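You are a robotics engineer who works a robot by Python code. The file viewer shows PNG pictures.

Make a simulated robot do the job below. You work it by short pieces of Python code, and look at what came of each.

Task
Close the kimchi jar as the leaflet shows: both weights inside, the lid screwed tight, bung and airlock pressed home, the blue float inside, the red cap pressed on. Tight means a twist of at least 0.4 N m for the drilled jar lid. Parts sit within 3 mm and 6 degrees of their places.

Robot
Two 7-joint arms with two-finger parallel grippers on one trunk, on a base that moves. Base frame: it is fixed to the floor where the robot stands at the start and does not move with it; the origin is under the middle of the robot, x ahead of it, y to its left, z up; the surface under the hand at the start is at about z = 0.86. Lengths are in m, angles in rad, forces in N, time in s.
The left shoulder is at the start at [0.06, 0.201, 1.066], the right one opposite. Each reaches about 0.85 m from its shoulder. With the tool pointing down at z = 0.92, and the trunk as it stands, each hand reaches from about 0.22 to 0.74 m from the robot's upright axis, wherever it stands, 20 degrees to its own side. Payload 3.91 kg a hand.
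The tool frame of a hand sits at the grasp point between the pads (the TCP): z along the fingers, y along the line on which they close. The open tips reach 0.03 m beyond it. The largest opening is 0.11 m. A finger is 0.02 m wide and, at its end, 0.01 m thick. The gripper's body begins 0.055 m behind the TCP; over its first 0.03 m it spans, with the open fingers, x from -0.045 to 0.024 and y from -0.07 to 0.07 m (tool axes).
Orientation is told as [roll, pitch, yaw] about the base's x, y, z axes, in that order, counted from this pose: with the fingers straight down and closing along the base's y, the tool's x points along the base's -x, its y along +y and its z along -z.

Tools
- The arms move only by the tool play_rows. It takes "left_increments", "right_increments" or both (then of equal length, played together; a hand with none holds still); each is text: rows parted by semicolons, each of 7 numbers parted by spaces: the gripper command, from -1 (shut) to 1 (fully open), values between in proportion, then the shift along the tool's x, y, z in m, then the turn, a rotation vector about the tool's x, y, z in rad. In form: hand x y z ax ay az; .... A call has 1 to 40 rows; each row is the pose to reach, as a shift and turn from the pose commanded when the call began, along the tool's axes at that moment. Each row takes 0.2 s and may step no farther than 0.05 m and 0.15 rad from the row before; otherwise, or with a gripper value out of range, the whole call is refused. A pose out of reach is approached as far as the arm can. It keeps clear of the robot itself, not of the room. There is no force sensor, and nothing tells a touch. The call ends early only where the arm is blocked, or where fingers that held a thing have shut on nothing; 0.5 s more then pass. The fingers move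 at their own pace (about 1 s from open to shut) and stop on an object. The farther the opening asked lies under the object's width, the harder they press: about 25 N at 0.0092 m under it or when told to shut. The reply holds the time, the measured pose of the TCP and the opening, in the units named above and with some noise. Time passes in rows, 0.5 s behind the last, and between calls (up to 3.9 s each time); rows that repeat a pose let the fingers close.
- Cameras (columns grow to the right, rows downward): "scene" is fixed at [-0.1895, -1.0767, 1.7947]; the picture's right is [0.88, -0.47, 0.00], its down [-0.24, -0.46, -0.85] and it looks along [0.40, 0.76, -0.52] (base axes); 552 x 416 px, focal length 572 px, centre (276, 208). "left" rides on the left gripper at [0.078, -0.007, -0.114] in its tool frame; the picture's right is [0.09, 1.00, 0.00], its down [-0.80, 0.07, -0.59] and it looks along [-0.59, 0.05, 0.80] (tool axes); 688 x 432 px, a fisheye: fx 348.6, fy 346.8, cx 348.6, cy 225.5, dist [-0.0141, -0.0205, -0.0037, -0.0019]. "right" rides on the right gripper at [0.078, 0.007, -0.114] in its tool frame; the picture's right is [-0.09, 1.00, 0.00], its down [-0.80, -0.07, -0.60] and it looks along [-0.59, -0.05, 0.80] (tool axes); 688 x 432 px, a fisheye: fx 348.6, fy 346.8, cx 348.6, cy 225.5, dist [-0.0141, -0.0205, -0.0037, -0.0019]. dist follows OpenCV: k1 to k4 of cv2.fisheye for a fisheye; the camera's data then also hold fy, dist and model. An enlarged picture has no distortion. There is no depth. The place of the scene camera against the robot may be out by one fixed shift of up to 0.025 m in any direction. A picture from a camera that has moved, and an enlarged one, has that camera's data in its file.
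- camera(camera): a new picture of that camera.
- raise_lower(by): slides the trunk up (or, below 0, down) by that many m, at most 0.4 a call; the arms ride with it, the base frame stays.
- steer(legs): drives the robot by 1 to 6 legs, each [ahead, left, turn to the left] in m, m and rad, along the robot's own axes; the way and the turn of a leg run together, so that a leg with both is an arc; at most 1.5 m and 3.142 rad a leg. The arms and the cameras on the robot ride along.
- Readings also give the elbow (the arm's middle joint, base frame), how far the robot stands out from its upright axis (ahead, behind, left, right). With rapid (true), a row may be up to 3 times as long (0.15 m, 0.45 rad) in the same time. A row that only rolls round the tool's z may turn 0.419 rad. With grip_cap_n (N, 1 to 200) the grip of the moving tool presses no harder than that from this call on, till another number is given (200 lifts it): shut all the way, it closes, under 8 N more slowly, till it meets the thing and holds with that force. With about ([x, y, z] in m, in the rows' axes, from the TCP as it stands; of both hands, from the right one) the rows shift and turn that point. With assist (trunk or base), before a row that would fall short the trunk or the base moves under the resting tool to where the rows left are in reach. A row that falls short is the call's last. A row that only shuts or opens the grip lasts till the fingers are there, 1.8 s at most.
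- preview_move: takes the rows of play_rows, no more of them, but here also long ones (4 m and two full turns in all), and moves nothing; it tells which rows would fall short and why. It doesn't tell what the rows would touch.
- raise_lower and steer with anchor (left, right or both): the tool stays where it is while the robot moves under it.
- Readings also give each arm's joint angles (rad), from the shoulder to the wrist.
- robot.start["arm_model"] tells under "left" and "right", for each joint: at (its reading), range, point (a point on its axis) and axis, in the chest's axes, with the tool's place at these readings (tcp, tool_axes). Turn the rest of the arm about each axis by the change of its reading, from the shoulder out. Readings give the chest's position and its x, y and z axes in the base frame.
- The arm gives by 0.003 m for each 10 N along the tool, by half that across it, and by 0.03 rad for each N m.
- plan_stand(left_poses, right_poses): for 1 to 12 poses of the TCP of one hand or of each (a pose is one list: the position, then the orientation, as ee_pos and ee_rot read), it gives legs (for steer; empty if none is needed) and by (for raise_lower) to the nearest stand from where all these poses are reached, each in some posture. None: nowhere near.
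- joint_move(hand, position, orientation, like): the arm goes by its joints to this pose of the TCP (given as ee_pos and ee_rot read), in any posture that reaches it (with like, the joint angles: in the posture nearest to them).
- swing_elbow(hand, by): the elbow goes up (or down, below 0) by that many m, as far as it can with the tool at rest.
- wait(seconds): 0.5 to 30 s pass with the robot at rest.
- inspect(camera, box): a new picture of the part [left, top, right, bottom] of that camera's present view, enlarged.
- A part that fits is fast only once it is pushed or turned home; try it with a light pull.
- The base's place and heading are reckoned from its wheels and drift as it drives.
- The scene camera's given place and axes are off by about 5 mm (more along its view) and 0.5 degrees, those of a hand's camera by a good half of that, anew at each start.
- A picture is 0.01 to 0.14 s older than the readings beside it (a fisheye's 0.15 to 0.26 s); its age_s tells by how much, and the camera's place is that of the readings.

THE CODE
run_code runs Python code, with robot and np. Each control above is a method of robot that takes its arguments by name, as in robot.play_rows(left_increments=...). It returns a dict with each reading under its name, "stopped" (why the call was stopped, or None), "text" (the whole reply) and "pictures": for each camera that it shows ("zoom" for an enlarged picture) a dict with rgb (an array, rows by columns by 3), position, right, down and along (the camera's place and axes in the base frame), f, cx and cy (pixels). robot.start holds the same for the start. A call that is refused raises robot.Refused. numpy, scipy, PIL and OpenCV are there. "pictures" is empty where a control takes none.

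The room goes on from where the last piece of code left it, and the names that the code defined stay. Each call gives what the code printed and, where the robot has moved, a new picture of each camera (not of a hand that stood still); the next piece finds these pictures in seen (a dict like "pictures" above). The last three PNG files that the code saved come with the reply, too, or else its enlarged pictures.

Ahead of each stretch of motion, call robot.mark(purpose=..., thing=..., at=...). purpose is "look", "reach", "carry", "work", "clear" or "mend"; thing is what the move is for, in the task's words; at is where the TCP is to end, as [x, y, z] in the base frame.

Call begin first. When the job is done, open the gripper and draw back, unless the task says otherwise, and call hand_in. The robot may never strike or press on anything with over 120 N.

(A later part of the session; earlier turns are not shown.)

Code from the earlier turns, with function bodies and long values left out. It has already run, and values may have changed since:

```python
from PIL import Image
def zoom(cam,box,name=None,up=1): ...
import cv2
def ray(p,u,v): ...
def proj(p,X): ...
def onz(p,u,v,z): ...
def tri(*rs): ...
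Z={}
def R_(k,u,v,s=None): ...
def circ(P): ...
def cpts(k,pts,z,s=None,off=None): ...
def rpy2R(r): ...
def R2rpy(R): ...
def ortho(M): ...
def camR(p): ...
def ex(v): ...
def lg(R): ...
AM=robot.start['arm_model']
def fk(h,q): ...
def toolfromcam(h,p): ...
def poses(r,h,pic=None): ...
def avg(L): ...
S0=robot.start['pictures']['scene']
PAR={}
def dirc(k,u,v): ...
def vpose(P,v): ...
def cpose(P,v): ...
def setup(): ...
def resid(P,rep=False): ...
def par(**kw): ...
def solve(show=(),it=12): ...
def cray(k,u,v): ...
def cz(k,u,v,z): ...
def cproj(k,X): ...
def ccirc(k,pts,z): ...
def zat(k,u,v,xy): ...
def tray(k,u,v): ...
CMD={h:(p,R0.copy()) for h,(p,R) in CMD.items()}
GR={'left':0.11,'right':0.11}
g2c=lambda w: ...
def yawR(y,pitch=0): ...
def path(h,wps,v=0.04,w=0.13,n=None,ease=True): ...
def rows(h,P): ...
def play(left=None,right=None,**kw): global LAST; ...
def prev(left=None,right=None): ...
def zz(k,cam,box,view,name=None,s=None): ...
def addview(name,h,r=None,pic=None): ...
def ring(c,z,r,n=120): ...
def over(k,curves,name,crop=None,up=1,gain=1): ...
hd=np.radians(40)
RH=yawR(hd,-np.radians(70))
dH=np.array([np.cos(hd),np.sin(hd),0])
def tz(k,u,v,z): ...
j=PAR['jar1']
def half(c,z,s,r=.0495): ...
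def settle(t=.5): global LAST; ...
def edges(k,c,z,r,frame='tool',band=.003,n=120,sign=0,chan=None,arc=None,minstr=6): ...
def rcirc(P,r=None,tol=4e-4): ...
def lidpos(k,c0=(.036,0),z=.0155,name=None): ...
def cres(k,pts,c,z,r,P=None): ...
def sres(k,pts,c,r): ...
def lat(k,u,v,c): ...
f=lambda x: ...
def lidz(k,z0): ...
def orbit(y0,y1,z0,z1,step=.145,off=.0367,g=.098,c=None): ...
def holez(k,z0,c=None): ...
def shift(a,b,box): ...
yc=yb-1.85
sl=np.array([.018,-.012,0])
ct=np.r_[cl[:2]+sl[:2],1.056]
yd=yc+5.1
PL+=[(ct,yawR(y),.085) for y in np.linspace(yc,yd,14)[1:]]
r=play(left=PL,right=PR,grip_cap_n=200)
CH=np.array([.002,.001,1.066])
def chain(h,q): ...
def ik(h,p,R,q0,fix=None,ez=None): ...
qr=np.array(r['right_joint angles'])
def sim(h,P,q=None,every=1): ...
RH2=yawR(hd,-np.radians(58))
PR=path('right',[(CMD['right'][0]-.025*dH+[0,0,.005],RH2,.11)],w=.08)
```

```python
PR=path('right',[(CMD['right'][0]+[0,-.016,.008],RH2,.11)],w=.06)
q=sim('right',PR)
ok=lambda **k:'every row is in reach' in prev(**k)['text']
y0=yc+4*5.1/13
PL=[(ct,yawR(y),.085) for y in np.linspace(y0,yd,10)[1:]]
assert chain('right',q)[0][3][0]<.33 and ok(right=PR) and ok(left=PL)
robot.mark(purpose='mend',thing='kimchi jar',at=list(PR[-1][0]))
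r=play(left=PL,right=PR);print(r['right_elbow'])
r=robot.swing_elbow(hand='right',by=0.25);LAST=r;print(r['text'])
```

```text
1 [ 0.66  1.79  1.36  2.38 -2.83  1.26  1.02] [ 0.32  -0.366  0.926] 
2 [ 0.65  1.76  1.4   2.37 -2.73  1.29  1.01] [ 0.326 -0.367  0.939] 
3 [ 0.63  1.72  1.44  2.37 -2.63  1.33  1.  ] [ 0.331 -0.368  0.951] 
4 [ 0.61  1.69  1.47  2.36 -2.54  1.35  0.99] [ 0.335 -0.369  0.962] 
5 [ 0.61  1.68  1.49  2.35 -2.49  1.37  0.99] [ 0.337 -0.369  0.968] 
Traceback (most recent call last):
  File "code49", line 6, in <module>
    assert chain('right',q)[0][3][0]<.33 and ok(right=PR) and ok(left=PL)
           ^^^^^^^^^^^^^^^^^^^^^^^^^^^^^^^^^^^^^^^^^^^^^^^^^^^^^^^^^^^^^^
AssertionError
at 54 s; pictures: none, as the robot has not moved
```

```python
hb=cz('t',618,706,.878);ht=zat('t2',624,588,hb);print('mill handle',hb,ht)
Pq,Aq,_,_=chain('right',qr);print(Pq[3],Aq[3])
def cyl(c,a,r,hl):
    u=np.cross(a,[0,0,1.]);u/=np.linalg.norm(u);v=np.cross(a,u);t=np.linspace(0,2*np.pi,50)
    return np.concatenate([c+s*a+r*(np.outer(np.cos(t),u)+np.outer(np.sin(t),v)) for s in hl])
over('t3',[cyl(Pq[3],Aq[3],.043,[-.043,.043]),cyl(Pq[4],Aq[4],.037,[0,.05])],'a.png')
def clear(q):
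    P,A,_,_=chain('right',q);X=np.r_[cyl(P[3],A[3],.043,np.linspace(-.045,.045,7)),cyl(P[4],A[4],.04,np.linspace(-.08,.2,15))]
    dh=np.hypot(np.maximum(np.linalg.norm(X[:,:2]-hb[:2],axis=1)-.012,0),np.maximum(X[:,2]-ht[2],0)).min()
    db=np.hypot(np.maximum(.333-X[:,0],0),np.maximum(X[:,2]-.861,0)).min();return round(dh,3),round(db,3)
q=qr.copy();print(clear(q))
for p,R,g in PR: q,e,_=ik('right',p,R,q);print(e,clear(q))
for ez in [.92,1.0,1.04,1.08,1.15,1.22]: q2,e,_=ik('right',p,R,q,ez=ez);print(e,clear(q2),np.round(q2,2))
```

```text
mill handle [ 0.3857 -0.2884  0.878 ] [ 0.3847 -0.2877  0.9626]
[ 0.3197 -0.3645  0.9233] [ 0.3129 -0.2943  0.903 ]
(np.float64(0.027), np.float64(0.003))
[ 0.3204 -0.3661  0.9263] (np.float64(0.027), np.float64(0.006))
[ 0.326  -0.3671  0.9386] (np.float64(0.022), np.float64(0.019))
[ 0.3309 -0.368   0.9506] (np.float64(0.019), np.float64(0.032))
[ 0.3351 -0.3686  0.9621] (np.float64(0.018), np.float64(0.044))
[ 0.337  -0.3688  0.9676] (np.float64(0.018), np.float64(0.049))
[ 0.328  -0.3474  0.92  ] (np.float64(0.015), np.float64(0.0)) [ 0.61  1.83  1.57  2.35 -2.53  1.47  0.85]
[ 0.3406 -0.3786  1.    ] (np.float64(0.035), np.float64(0.085)) [ 0.6   1.58  1.44  2.35 -2.48  1.3   1.07]
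[ 0.3424 -0.3859  1.04  ] (np.float64(0.06), np.float64(0.129)) [ 0.58  1.46  1.37  2.35 -2.47  1.22  1.18]
[ 0.3417 -0.3884  1.08  ] (np.float64(0.087), np.float64(0.173)) [ 0.55  1.34  1.3   2.35 -2.47  1.14  1.29]
[ 0.3342 -0.3811  1.15  ] (np.float64(0.132), np.float64(0.186)) [ 0.47  1.14  1.17  2.35 -2.5   1.    1.5 ]
[ 0.3179 -0.3574  1.22  ] (np.float64(0.169), np.float64(0.191)) [ 0.35  0.95  0.98  2.35 -2.58  0.86  1.75]
at 54 s; pictures: a.png
```

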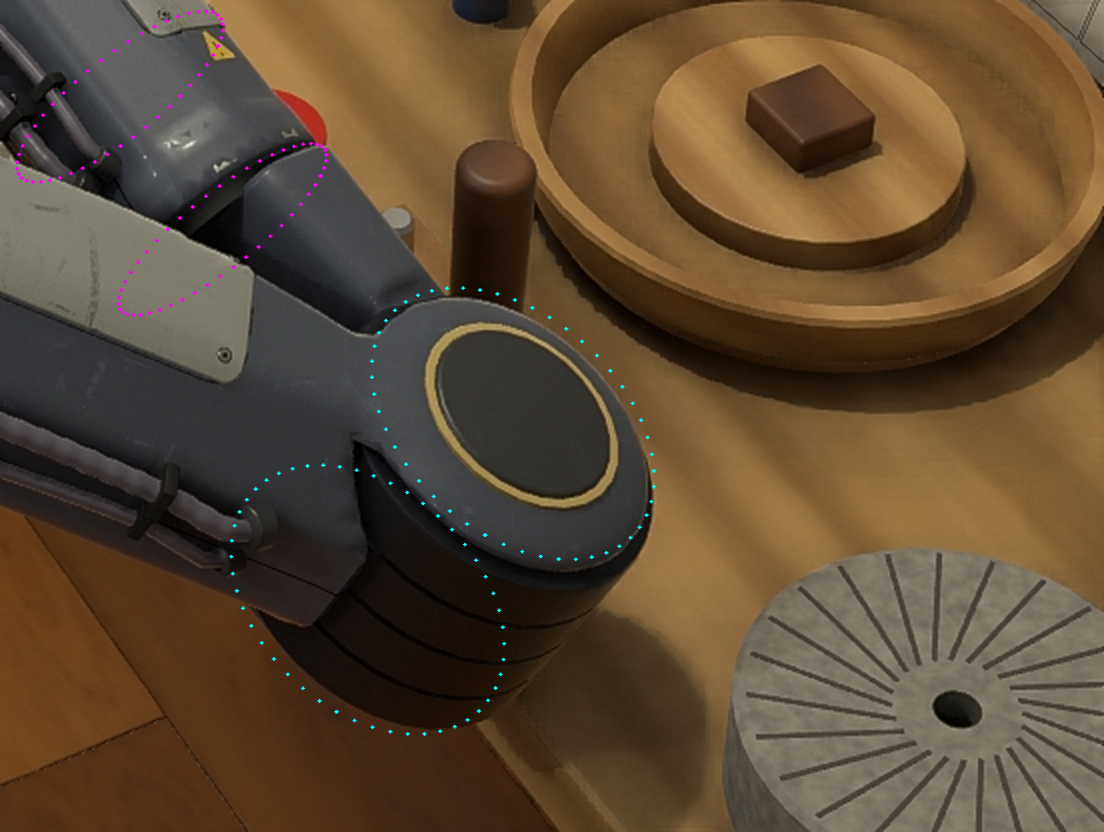

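```python
PR=path('right',[(CMD['right'][0]+[0,-.008,.02],RH2,.11)],w=.05)
q=qr.copy()
for p,R,g in PR: q,e,_=ik('right',p,R,q);print(e,clear(q))
assert ok(right=PR) and ok(left=PL)
robot.mark(purpose='mend',thing='kimchi jar',at=list(PR[-1][0]))
r=play(left=PL,right=PR);print(r['right_elbow'],clear(np.array(r['right_joint angles'])))
if r['right_elbow'][2]<1.17:
    r=robot.swing_elbow(hand='right',by=round(1.2-r['right_elbow'][2],3));LAST=r;print(r['text'])
```

```text
[ 0.3209 -0.3648  0.9258] (np.float64(0.026), np.float64(0.006))
[ 0.3277 -0.3633  0.9373] (np.float64(0.02), np.float64(0.018))
[ 0.3338 -0.3617  0.9485] (np.float64(0.014), np.float64(0.029))
[ 0.3393 -0.36    0.9594] (np.float64(0.012), np.float64(0.041))
[ 0.3441 -0.3581  0.97  ] (np.float64(0.014), np.float64(0.051))
[ 0.3463 -0.3572  0.9751] (np.float64(0.014), np.float64(0.056))
every row is in reach
every row is in reach
rows 9 t 56.3 stopped None
  left cmd [0.4944 0.0883 1.056 ] [0.     0.     1.6736] open 0.085 q [-0.419, 0.581, -0.045, 1.447, -0.319, 1.262, 2.176]
     err mm [-0.6 -2.4  0.1] mrad [3.  0.3 2.4]
     err mm [-2.6 -2.9  0.3] mrad [ 3.9 -1.8  2.7]
  right cmd [0.4158 0.0378 0.981 ] [ 0.     -1.0123  0.6981] open 0.11 q [0.546, 1.597, 1.504, 2.337, -2.44, 1.37, 1.054]
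     err mm [-0.8 -2.   1.6] mrad [ 1.2  5.2 -2.4]
     err mm [-2.3 -0.7  1.9] mrad [ 1.5  3.  -0.6]
[0.3463, -0.3628, 0.9977] (np.float64(0.018), np.float64(0.081))
clock: 57.8
left_ee_pos: [0.4939, 0.086, 1.056]
left_ee_rot: [0.002, -0.001, 1.674]
left_gripper_width: 0.085
left_joint angles: [-0.415, 0.583, -0.044, 1.445, -0.318, 1.264, 2.171]
left_elbow: [0.2304, 0.228, 1.356]
right_ee_pos: [0.415, 0.0358, 0.9826]
right_ee_rot: [0.008, -1.009, 0.689]
right_gripper_width: 0.11
right_joint angles: [0.393, 1.019, 1.127, 2.337, -2.454, 0.944, 1.595]
right_elbow: [0.3231, -0.3648, 1.1938]
trunk travel left (down, up): [-0.51, 0.08]
robot x, y, heading: [0.0002, 0.0031, 0.001]
stands out: [0.552, 0.287, 0.296, 0.438]
chest position: [0.0016, -0.0001, 1.0649]
chest axes: [[1.0, 0.0, -0.0021], [0.0, 1.0, 0.0002], [0.0021, -0.0002, 1.0]]
at 58 s; pictures: scene, right, left
```

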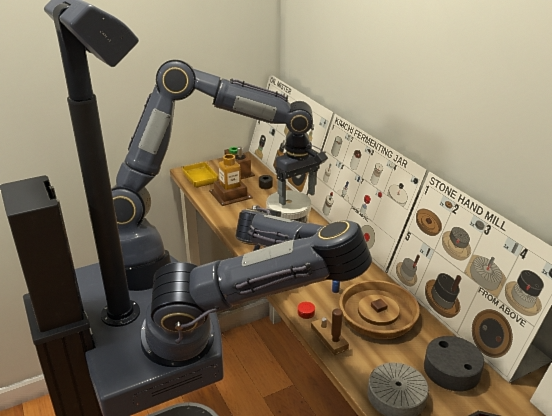

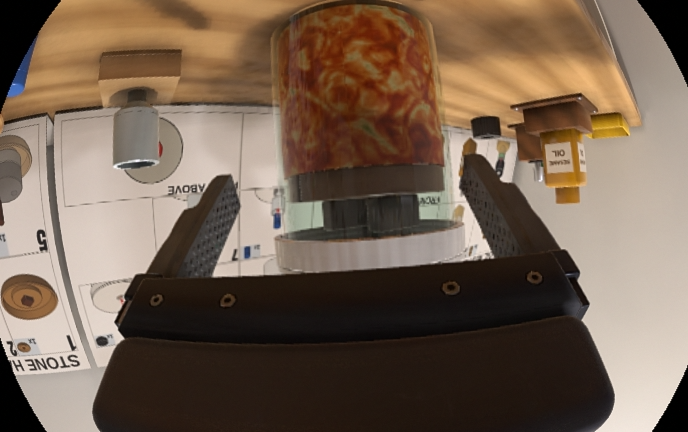

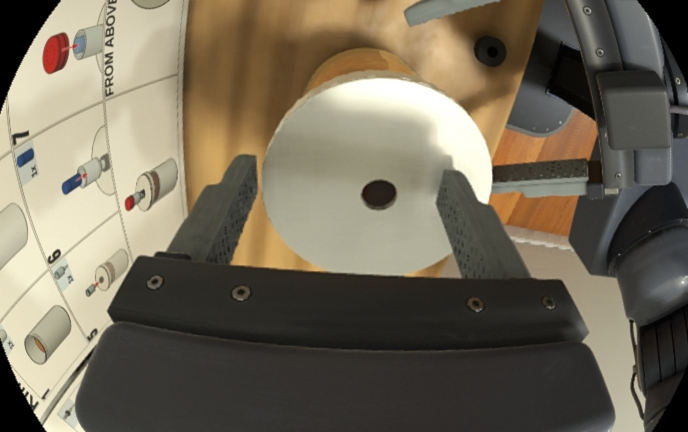

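```python
hd=np.radians(35);dH=np.array([np.cos(hd),np.sin(hd),0]);RH=yawR(hd,-np.radians(59))
pH=np.r_[j,.922]-.0435*dH+[.0012,.0012,-.001]
PR=path('right',[(pH-.032*dH+[0,0,.012],RH,.11),(pH-.014*dH+[0,0,.001],RH,.11)],v=.013)
PR+=[(pH-.007*dH,RH,.11),(pH-.002*dH,RH,.11),(pH,RH,.11)]
sim('right',PR+[(pH+sl,RH,.11)],every=3)
assert ok(right=PR+[(pH+sl,RH,.11)])
robot.mark(purpose='reach',thing='kimchi jar',at=list(pH))
r=play(right=PR+[(pH,RH,.097)]*2);print(r['right_elbow'])
```

```text
1 [ 0.38  1.06  1.1   2.34 -2.5   0.97  1.61] [ 0.334 -0.361  1.184] 
4 [ 0.31  1.22  1.    2.32 -2.66  1.14  1.7 ] [ 0.362 -0.332  1.144] 
7 [ 0.28  1.28  0.96  2.24 -2.71  1.15  1.7 ] [ 0.373 -0.317  1.126] 
10 [ 0.26  1.29  0.96  2.2  -2.7   1.12  1.69] [ 0.375 -0.311  1.125] 
11 [ 0.31  1.27  0.95  2.17 -2.7   1.04  1.66] [ 0.368 -0.328  1.128] 
every row is in reach
rows 12 t 60.8 stopped None
  right cmd [0.4411 0.0753 0.921 ] [-0.     -1.0297  0.6109] open 0.1085 q [0.26, 1.283, 0.965, 2.203, -2.683, 1.119, 1.686]
     err mm [-1.   0.1  0.7] mrad [ 0.7  6.3 -0. ]
     err mm [-2.3 -1.7  1.4] mrad [-0.1  4.6  0.4]
[0.3697, -0.3135, 1.1284]
at 61 s; pictures: scene, right
```

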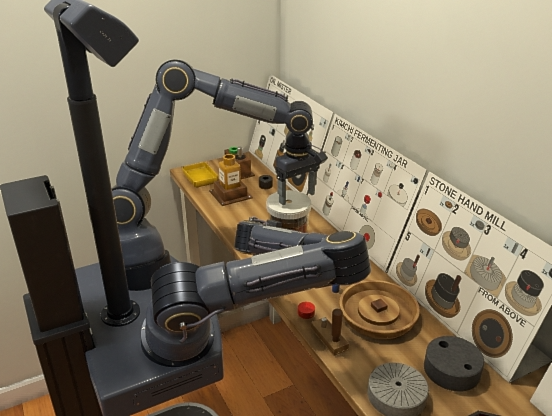

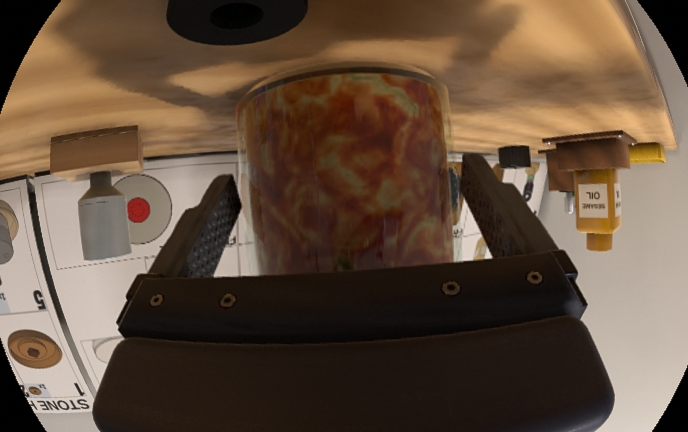

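```python
robot.mark(purpose='mend',thing='kimchi jar',at=list(pH+sl))
r=play(right=[(pH+sl*a+[0,0,dz],RH,.097) for a,dz in [(.12,.001),(.37,.001),(.63,.001),(.88,.001),(1,0)]])
settle()
addview('L19','left');addview('R19','right')
zz('S19','scene',[266,184,326,234],'S','b.png')
zz('R19','right',[215,50,480,280],'R19','a.png')
zz('L19','left',[210,50,490,280],'L19','c.png')
j2=j+sl[:2]
E=edges('L19',(0,0),.0395,.0093,band=.005,sign=1,chan=[0,0,1],n=40);print(rcirc([tz('L19',u,v,.0395) for u,v in E]),rcirc([cz('L19',u,v,1.0167) for u,v in E]))
E=edges('S19',j2,1.0167,.0093,'w',band=.005,sign=1,chan=[0,0,1],n=40);print(rcirc([cz('S19',u,v,1.0167) for u,v in E]))
```

```text
rows 5 t 62.2 stopped None
  right cmd [0.4591 0.0633 0.921 ] [-0.     -1.0297  0.6109] open 0.1085 q [0.307, 1.258, 0.963, 2.178, -2.683, 1.033, 1.653]
     err mm [-5.3  1.1  0.6] mrad [-0.1  8.2 14.8]
     err mm [-5.8  1.9  2.3] mrad [ 1.   6.6 14.3]
t 62.7
  left open 0.085 q [-0.415, 0.583, -0.044, 1.445, -0.318, 1.264, 2.171]
     err mm [-1.5 -1.5  0. ] mrad [0.8 2.1 0.4]
     err mm [-2.7 -0.8  0.7] mrad [3.1 1.2 0.9]
     err mm [-1.2  0.1 -0.8] mrad [ 0.9  0.1 -0.3]
  right open 0.1085 q [0.307, 1.258, 0.963, 2.178, -2.684, 1.033, 1.653]
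     err mm [-5.3  1.1  0.6] mrad [ 1.1  6.6 15.8]
     err mm [-5.7  2.1  2.4] mrad [ 1.1  5.7 14.6]
     err mm [-4.2  2.   1.3] mrad [ 0.8  5.3 17.3]
(array([-0.0036,  0.0039,  0.0093]), 4e-05, 23, 32) (array([0.4887, 0.0906, 0.0093]), 4e-05, 23, 32)
(array([0.4889, 0.0896, 0.0092]), 0.00015, 34, 34)
at 63 s; pictures: scene, right, b.png, a.png, c.png
```

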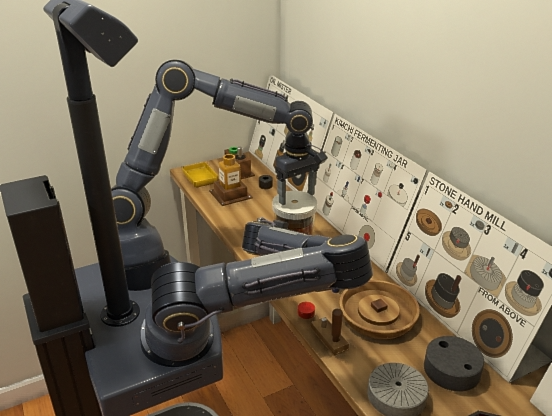

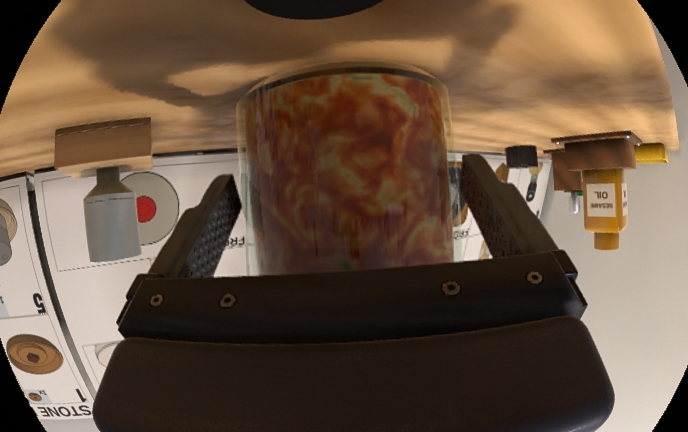

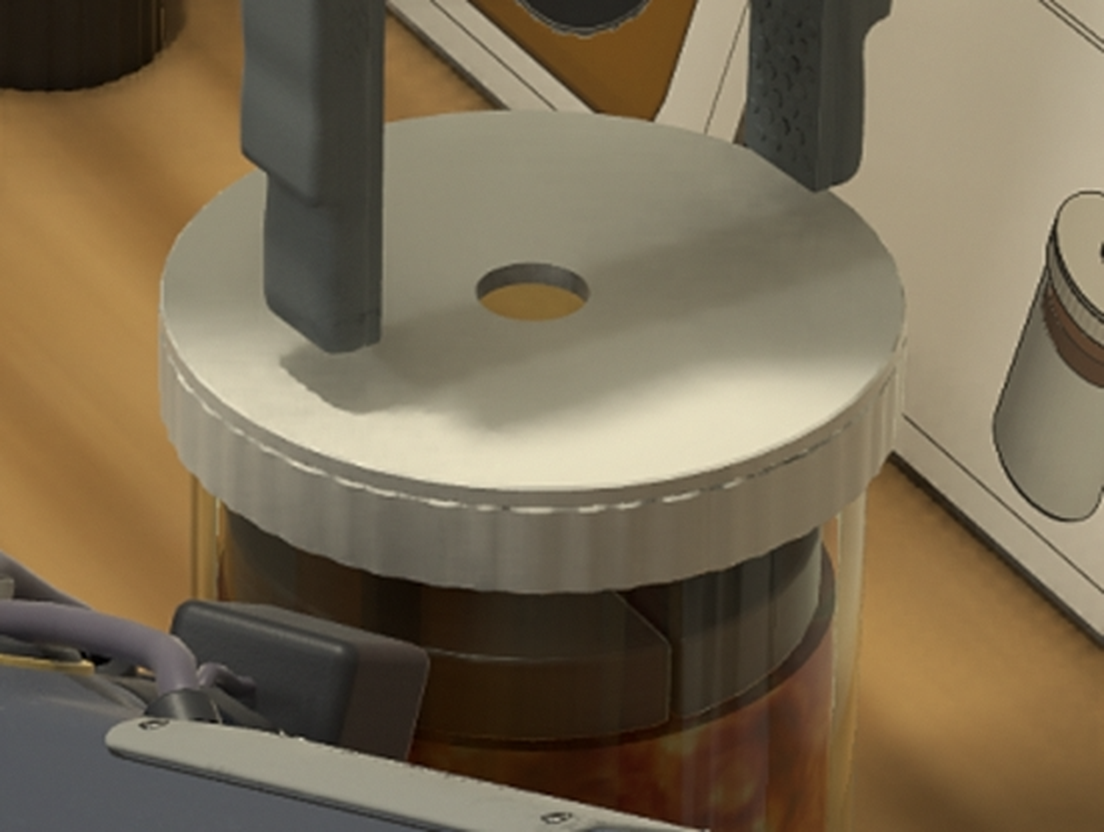

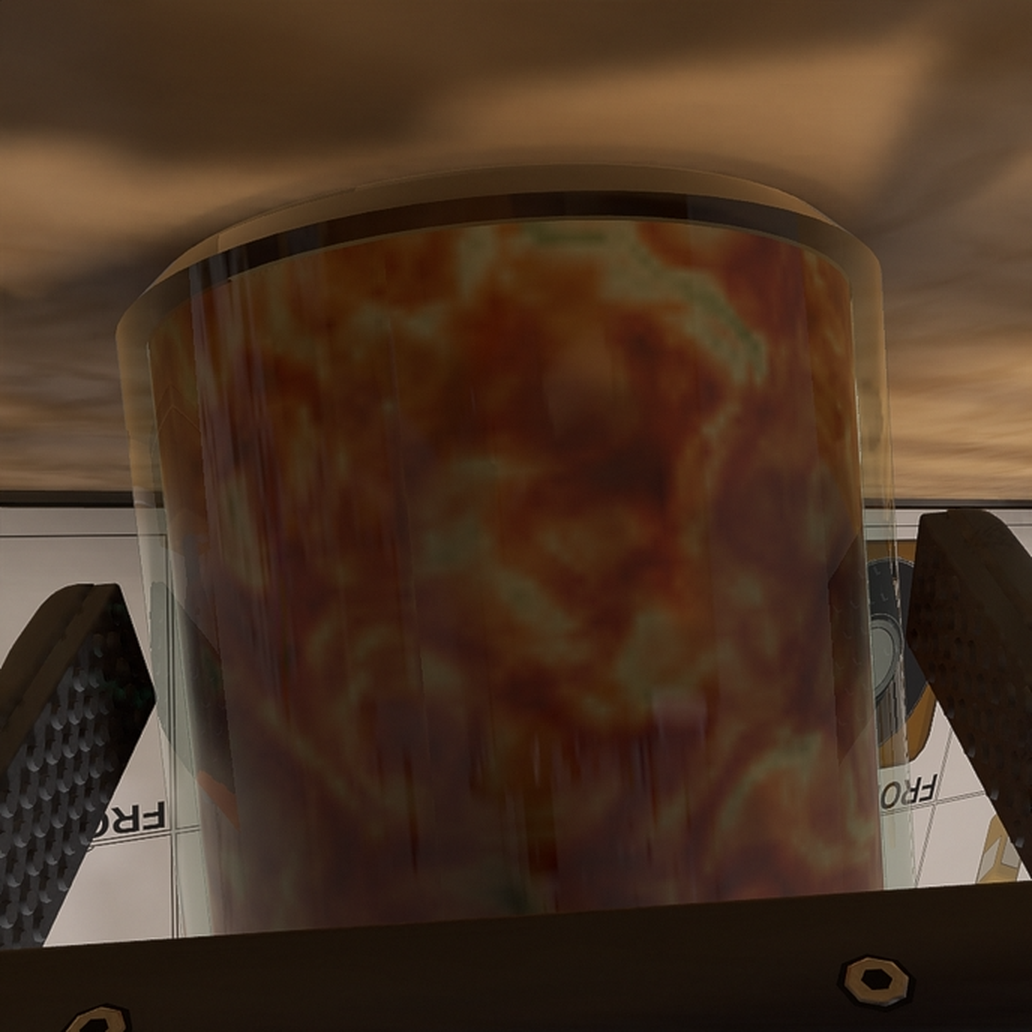

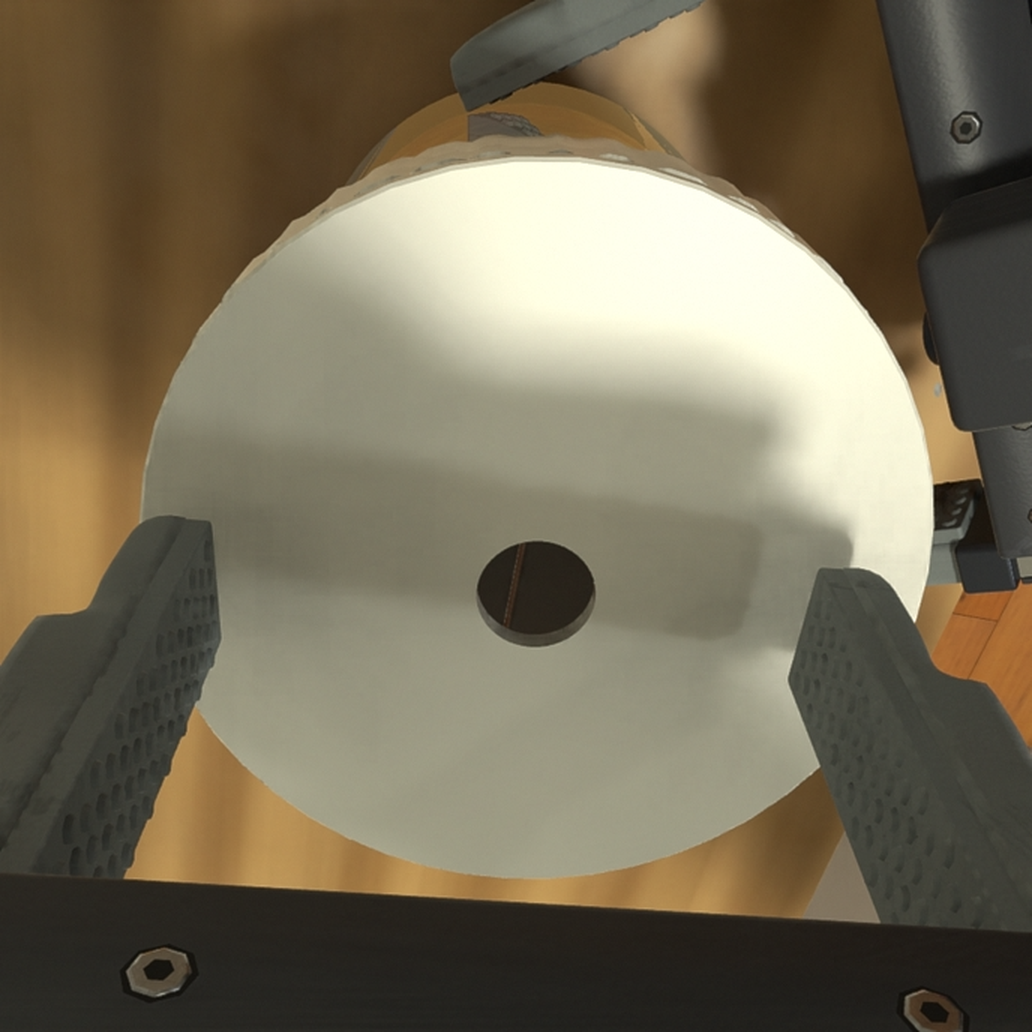

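```python
j2=np.array([.4888,.0901])
cp=CMD['left'][0]+CMD['left'][1]@[-.0036,.0039,0];print(cp)
zc=1.0465;press=.0055
robot.mark(purpose='work',thing='jar lid',at=[cp[0],cp[1],1.043])
Rl=CMD['left'][1];pH2=pH+sl+[-.0038,.0025,0]
r=play(left=[(np.r_[cp[:2],z],Rl,.088) for z in [1.051,1.046,zc-press]],right=[(pH2,RH,.097)]*3)
def twist(r,h='left'):
    L=poses(r,h,robot.camera(camera=h)['pictures'][h]);return np.mean([lg(R@CMD[h][1].T)[2] for p,R in L]),np.mean([p[2]-CMD[h][0][2] for p,R in L])
ycur=yd;turned=0
def turn(a,press,step=.145):
    global ycur,turned,r
    turned+=a
    r=play(left=orbit(ycur,ycur-a,CMD['left'][0][2],zc-press-min(turned,4)*.005/2/np.pi,step=step,off=0,g=.088,c=cp));ycur-=a
    zz('Sx','scene',[266,184,326,234],'S','b.png')
    try: hz=holez('Sx',1.0167-min(turned,4)*.0008,np.array([.4889,.0896]))[0]
    except Exception as e: hz=None
    t=twist(r);print('>> turned',round(turned,2),'twist,dz',np.round(t,4),'right',np.round(twist(r,'right'),4),'hole',hz,'jar',shift('S19','Sx',(630,630,720,740)))
    return t[0]
for a in [1.3,.7,.55,.55,.55,.42,.42]:
    if turn(a,press)>.016 or r['stopped']: break
```

```text
[0.4901 0.0915 1.056 ]
rows 3 t 63.6 stopped None
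  left cmd [0.4901 0.0915 1.041 ] [0.     0.     1.6736] open 0.0879 q [-0.408, 0.576, -0.047, 1.485, -0.321, 1.225, 2.171]
     err mm [-1.3 -1.9  3.2] mrad [-0.2  2.  -0.6]
     err mm [-1.9 -1.4  6.3] mrad [ 0.6 -2.3 -0.6]
  right cmd [0.4553 0.0658 0.921 ] [-0.     -1.0297  0.6109] open 0.1085 q [0.307, 1.262, 0.962, 2.18, -2.691, 1.038, 1.655]
     err mm [-1.5 -1.4  0.5] mrad [ 1.2  5.4 12. ]
     err mm [-2.2 -0.4  2.2] mrad [ 2.3  3.1 14.6]
rows 10 t 66.0 stopped None
  left cmd [0.4901 0.0915 1.04  ] [0.     0.     0.3736] open 0.0879 q [-0.244, 0.585, 0.197, 1.487, -0.45, 1.26, 0.974]
     err mm [-1.3 -3.   5.3] mrad [-0.6 -1.3  6.4]
     err mm [-2.9 -2.5  6. ] mrad [ 0.1 -0.2  4.8]
>> turned 1.3 twist,dz [0.0056 0.0053] right [0.0138 0.0013] hole [0.4888 0.0897 1.0157] jar (np.int64(0), np.int64(0), np.float32(0.9848118))
rows 6 t 67.7 stopped None
  left cmd [0.4901 0.0915 1.0394] [ 0.      0.     -0.3264] open 0.0879 q [-0.138, 0.6, 0.356, 1.491, -0.536, 1.288, 0.337]
     err mm [-1.3 -1.9  4.6] mrad [-1.9 -2.5  7.4]
     err mm [-3.4 -2.2  6.4] mrad [ 0.4 -1.8  5.7]
>> turned 2.0 twist,dz [0.0062 0.0055] right [0.013  0.0013] hole [0.4888 0.0896 1.0151] jar (np.int64(0), np.int64(0), np.float32(0.9825652))
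rows 5 t 69.0 stopped None
  left cmd [0.4901 0.0915 1.039 ] [ 0.      0.     -0.8764] open 0.088 q [-0.073, 0.616, 0.454, 1.491, -0.588, 1.309, -0.166]
     err mm [-1.1 -1.4  4.8] mrad [-1.4  0.1 18.4]
     err mm [-3.1 -1.9  6.4] mrad [-1.5 -1.7 16.8]
>> turned 2.55 twist,dz [0.0171 0.0054] right [0.0054 0.0012] hole [0.4888 0.0897 1.0148] jar (np.int64(-1), np.int64(1), np.float32(0.9596339))
at 69 s; pictures: scene, left, b.png
```

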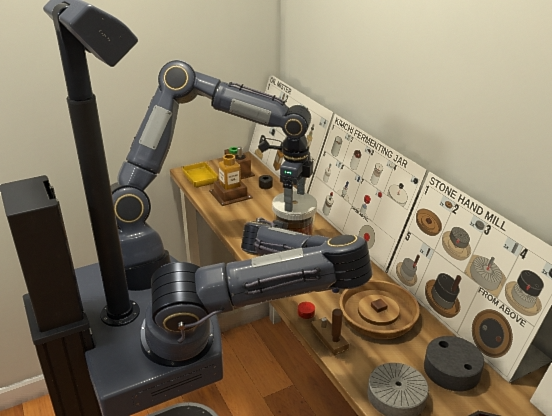

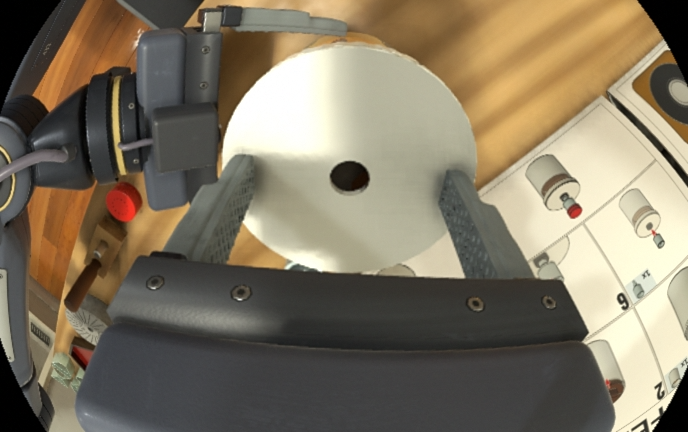

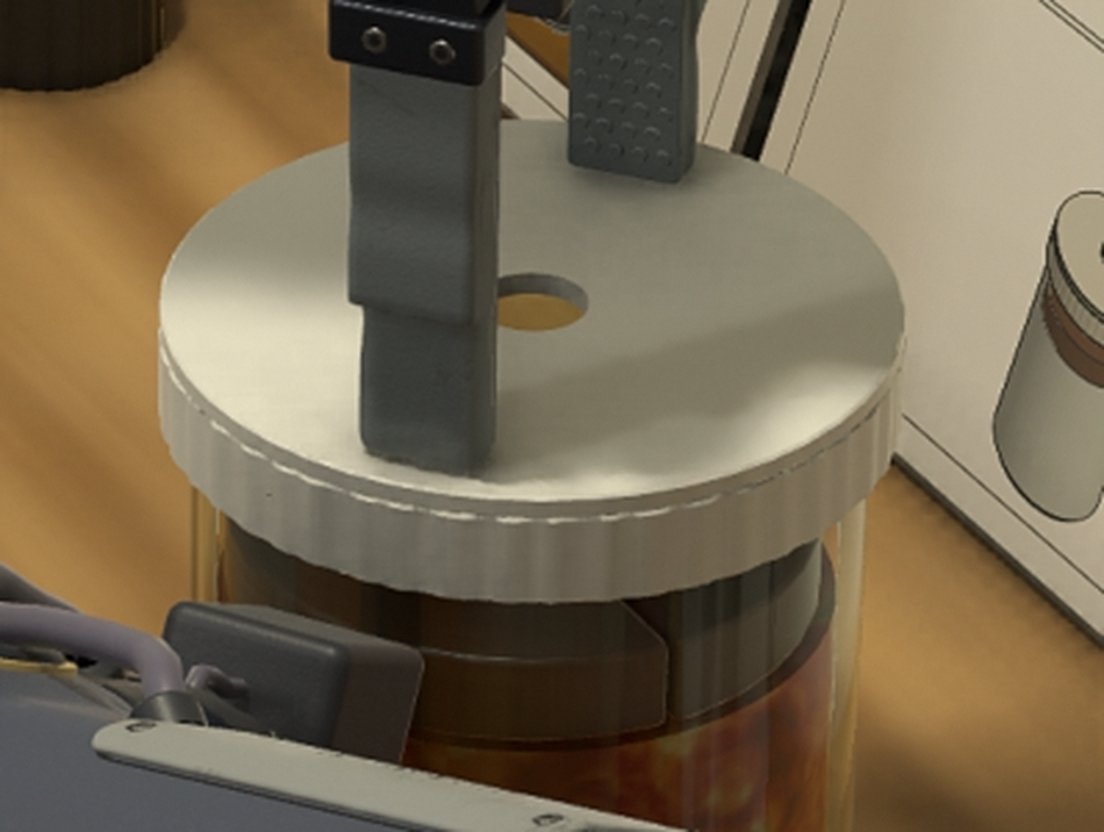

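```python
Z['S20']=Z['Sx']
zz('L20','left',[210,30,490,280],'L19')
Rl=CMD['left'][1];press=.0095
zp=zc-press-.002
PL=[(np.r_[cp[:2],zp],Rl,.088)]+[(np.r_[cp[:2],zp],yawR(ycur-a),.088) for a in [.04,.08,.12]];ycur-=.12;turned+=.12
r=play(left=PL)
r=settle()
print(twist(r),twist(r,'right'))
zz('S21','scene',[266,184,326,234],'S')
zz('L21','left',[210,30,490,280],'L19')
print(holez('S21',1.0148,np.array([.4889,.0896])),shift('S20','S21',(630,630,720,740)),shift('S20','S21',(520,500,700,600)))
Image.fromarray(np.vstack([Z['S20']['rgb'][200:400],Z['S21']['rgb'][200:400]])).resize((1104,800),Image.LANCZOS).save('a.png')
Image.fromarray(np.vstack([Z['L20']['rgb'][80:260,150:550],Z['L21']['rgb'][80:260,150:550]])).resize((1200,1080),Image.LANCZOS).save('b.png')
```

```text
rows 4 t 70.1 stopped None
  left cmd [0.4901 0.0915 1.035 ] [ 0.      0.     -0.9964] open 0.0881 q [-0.061, 0.621, 0.473, 1.489, -0.599, 1.311, -0.265]
     err mm [-0.9 -1.8  8.8] mrad [-4.2 -2.8 31.4]
     err mm [-2.3 -3.6 10.6] mrad [-3.6 -4.7 30.9]
t 70.6
  left open 0.0881 q [-0.059, 0.621, 0.473, 1.489, -0.599, 1.311, -0.267]
     err mm [-0.9 -1.8  8.7] mrad [-3.6 -3.6 30.4]
     err mm [-2.  -2.9 10.1] mrad [-3.5 -3.9 30.8]
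     err mm [-0.5 -0.2  8.8] mrad [-4.9 -3.3 30.9]
  right open 0.1085 q [0.3, 1.267, 0.962, 2.178, -2.691, 1.054, 1.663]
     err mm [-1.9 -1.1  0.5] mrad [3.4 3.3 3.8]
     err mm [-2.2 -1.   2.4] mrad [3.7 1.9 3.1]
     err mm [-1.3 -0.4  0.7] mrad [3.9 3.  3.3]
(np.float64(0.0306896826984267), np.float64(0.009195826122916584)) (np.float64(0.0034418633369203764), np.float64(0.0012094489598582687))
(array([0.4888, 0.0897, 1.0147]), np.float64(0.009278632334313875)) (np.int64(0), np.int64(0), np.float32(0.98311275)) (np.int64(-9), np.int64(1), np.float32(0.84486485))
at 71 s; pictures: scene, left, a.png, b.png
```

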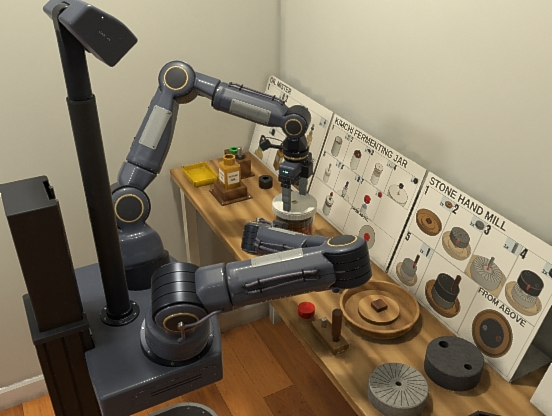

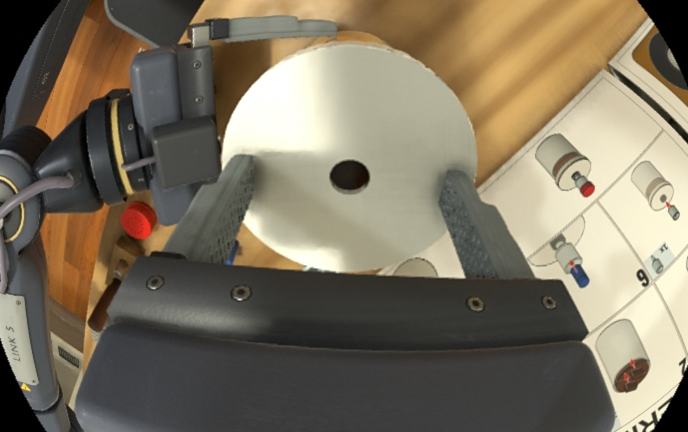

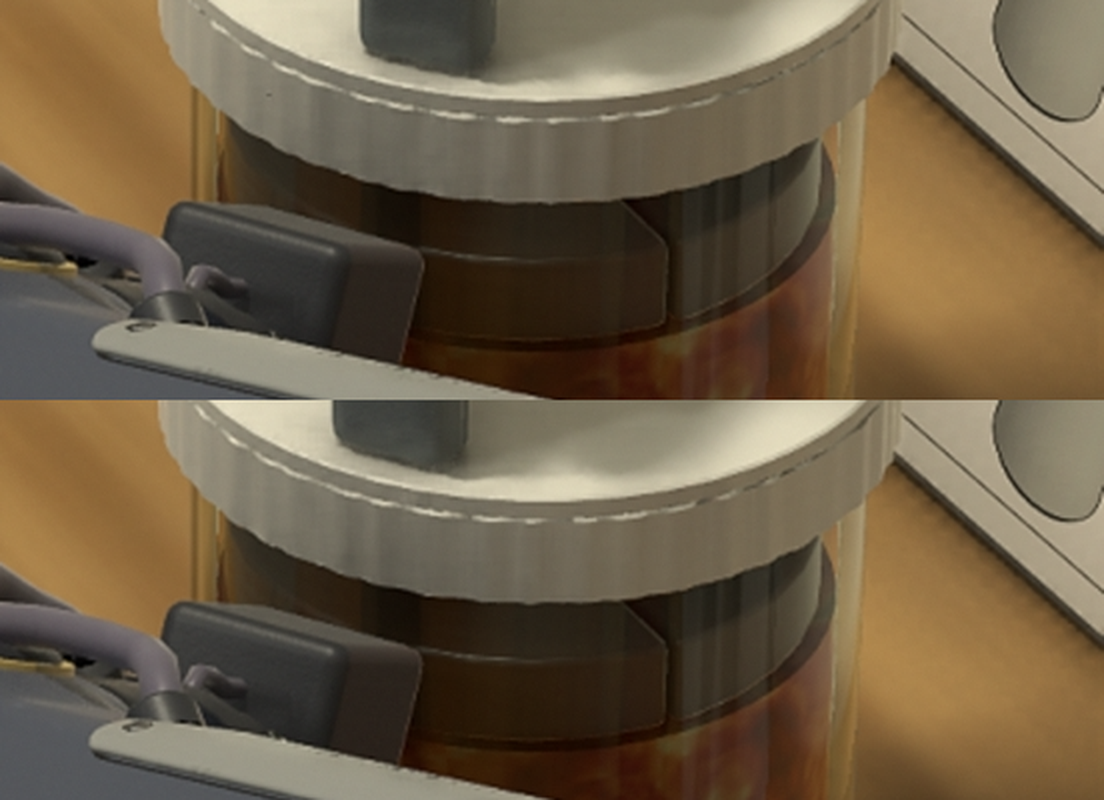

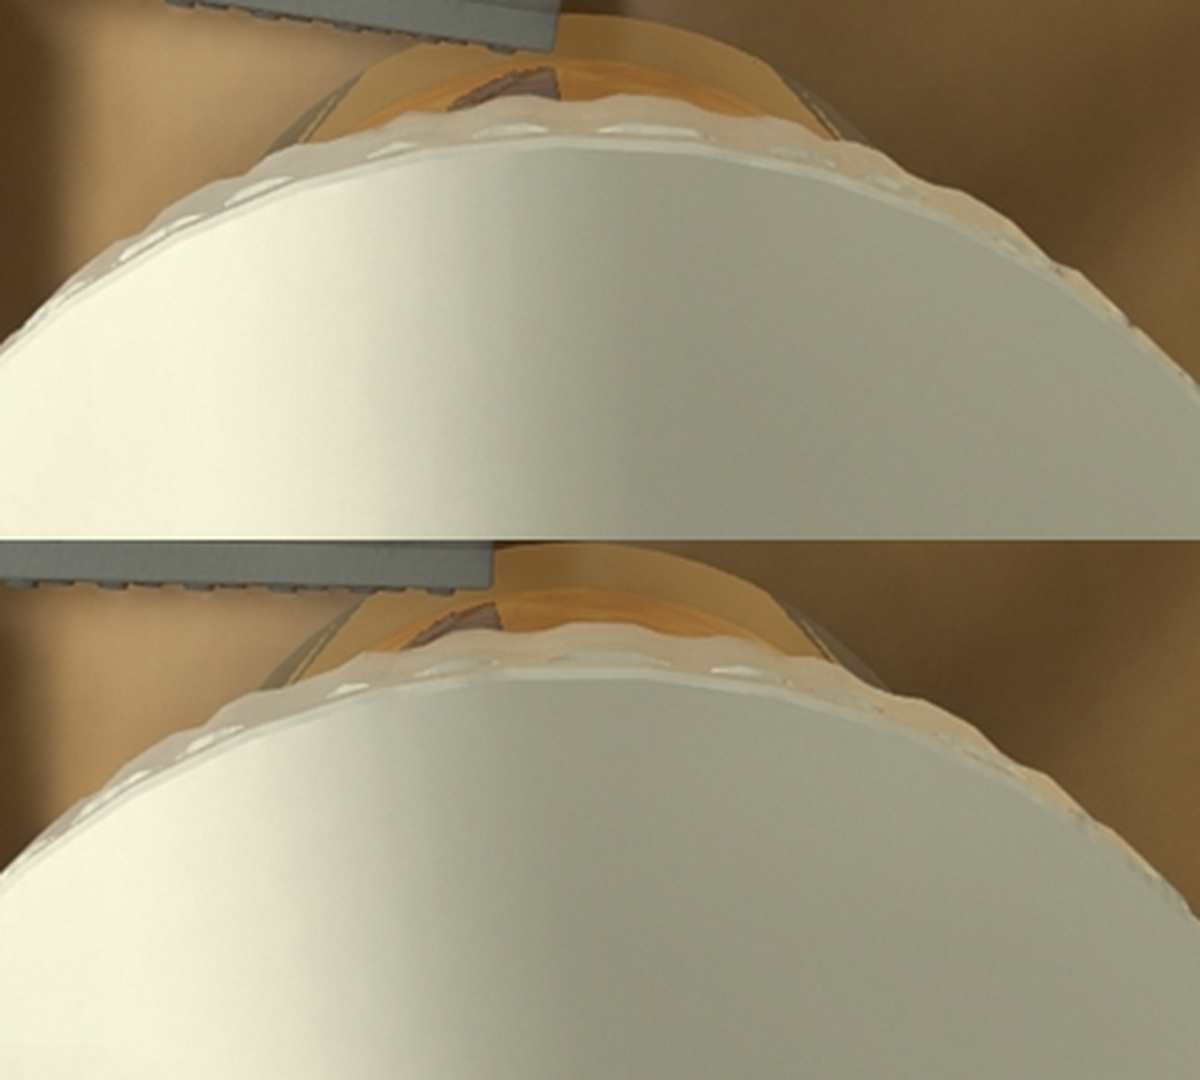

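```python
hl=np.radians(-57);dL=np.array([np.cos(hl),np.sin(hl),0]);J2=np.r_[j2,0]
pLw=J2-.135*dL+[0,0,1.06];RLw=yawR(hl,-np.radians(55))
PL=[(np.r_[cp[:2],1.042],yawR(ycur+.025),.088)]
sv=dict(CMD);CMD['left']=PL[0][:2]
PL+=path('left',[(np.r_[cp[:2],1.062]-.005*dL,yawR(ycur+.02),.088),(J2-.07*dL+[0,0,1.072],yawR(hl,-np.radians(25)),.10),(pLw,RLw,.11)],v=.022,w=.11)
CMD.update(sv)
bung=PAR['bung'][:2];offR=np.array([.001,.001,-.001])
pb=np.r_[bung,.925]+offR;Rb=yawR(hd)
PR=[(pH2,RH,.11)]*2
GR['right']=.11
PR+=path('right',[(J2-.075*dH+[0,0,.93],yawR(hd,-np.radians(55)),.11),(J2-.122*dH+[0,0,.955],yawR(hd,-np.radians(25)),.08),(pb,Rb,.05)],v=.02,w=.11)
PR=[(pH2,RH,.097)]+PR
sim('left',PL,every=3);sim('right',PR,every=3)
print(ok(left=PL,right=PR) if len(PL)==len(PR) else (ok(left=PL),ok(right=PR)))
```

```text
1 [-0.06  0.63  0.47  1.49 -0.6   1.31 -0.27] [0.259 0.285 1.327] 
4 [ 0.08  0.47  0.54  1.61 -0.5   1.18 -0.38] [0.213 0.316 1.346] 
7 [ 0.46  0.22  0.65  1.88 -0.15  0.83 -0.79] [0.127 0.346 1.365] 
10 [ 0.87  0.1   0.72  2.06  0.52  0.72 -1.58] [0.082 0.341 1.374] 
12 [ 1.01  0.11  0.7   2.12  0.81  0.78 -1.95] [0.08  0.346 1.372] 
1 [ 0.3   1.27  0.96  2.17 -2.7   1.06  1.66] [ 0.369 -0.325  1.127] 
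4 [ 0.31  1.25  0.97  2.21 -2.66  1.07  1.66] [ 0.367 -0.328  1.134] 
7 [ 0.28  1.05  1.05  2.26 -2.21  1.01  1.54] [ 0.342 -0.335  1.196] 
10 [ 0.23  0.92  1.11  2.14 -1.6   1.03  1.19] [ 0.323 -0.328  1.237] 
13 [ 0.15  1.    1.08  1.95 -1.28  1.22  0.95] [ 0.343 -0.302  1.223] 
15 [ 0.1   1.08  1.03  1.84 -1.19  1.32  0.88] [ 0.357 -0.284  1.206] 
every row is in reach
every row is in reach
(True, True)
at 71 s; pictures: scene
```

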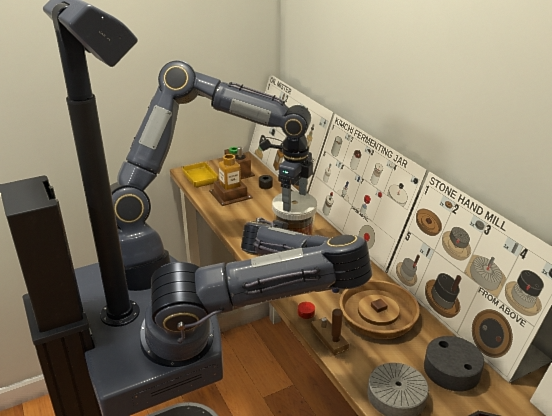

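```python
robot.mark(purpose='reach',thing='bung',at=[bung[0],bung[1],.898])
r=play(left=PL,right=PR);print(r['right_elbow'],[l for l in r['text'].split('\n') if 'reach' in l])
settle()
addview('L22','left');addview('R22','right')
zz('S22','scene',[266,184,326,234],'S')
zz('S22b','scene',[245,240,305,285],'S','b.png')
zz('R22','right',[280,90,420,230],'R22','a.png')
zz('L22','left',[255,90,445,260],'L22','c.png');
```

```text
rows 15 t 73.9 stopped None
  left cmd [0.4153 0.2033 1.06  ] [ 0.     -0.9599 -0.9948] open 0.109 q [0.956, 0.089, 0.648, 2.126, 0.819, 0.789, -1.957]
     err mm [-1.1 -1.4 -0.4] mrad [3.2 4.1 1.4]
     err mm [-3.1 -2.7 -0.3] mrad [ 2.9  2.2 -1.7]
  right cmd [0.3818 0.0177 0.924 ] [0.     0.     0.6109] open 0.0502 q [0.101, 1.08, 1.04, 1.841, -1.178, 1.335, 0.873]
     err mm [-1.7  0.3  1.4] mrad [-5.  12.4  3.1]
     err mm [-3.1 -0.5  0.8] mrad [-4.5 11.8  3.6]
[0.3588, -0.2862, 1.2055] []
t 74.4
  left open 0.109 q [0.956, 0.089, 0.648, 2.124, 0.819, 0.789, -1.955]
     err mm [-1.2 -1.4 -0.4] mrad [3.2 4.1 1.4]
     err mm [-2.6 -2.3  0.2] mrad [2.7 1.8 0.2]
     err mm [ 0.6 -1.2  0.2] mrad [2.3 2.7 0.3]
  right open 0.0502 q [0.101, 1.079, 1.04, 1.843, -1.18, 1.333, 0.874]
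     err mm [-1.6  0.4  1.5] mrad [-5.5  9.6  3.1]
     err mm [-3.2 -0.4  0.9] mrad [-3.4  9.2  4.6]
     err mm [-2.6 -0.5  1.2] mrad [-5.1 11.7  2.6]
at 74 s; pictures: scene, right, left, b.png, a.png, c.png
```

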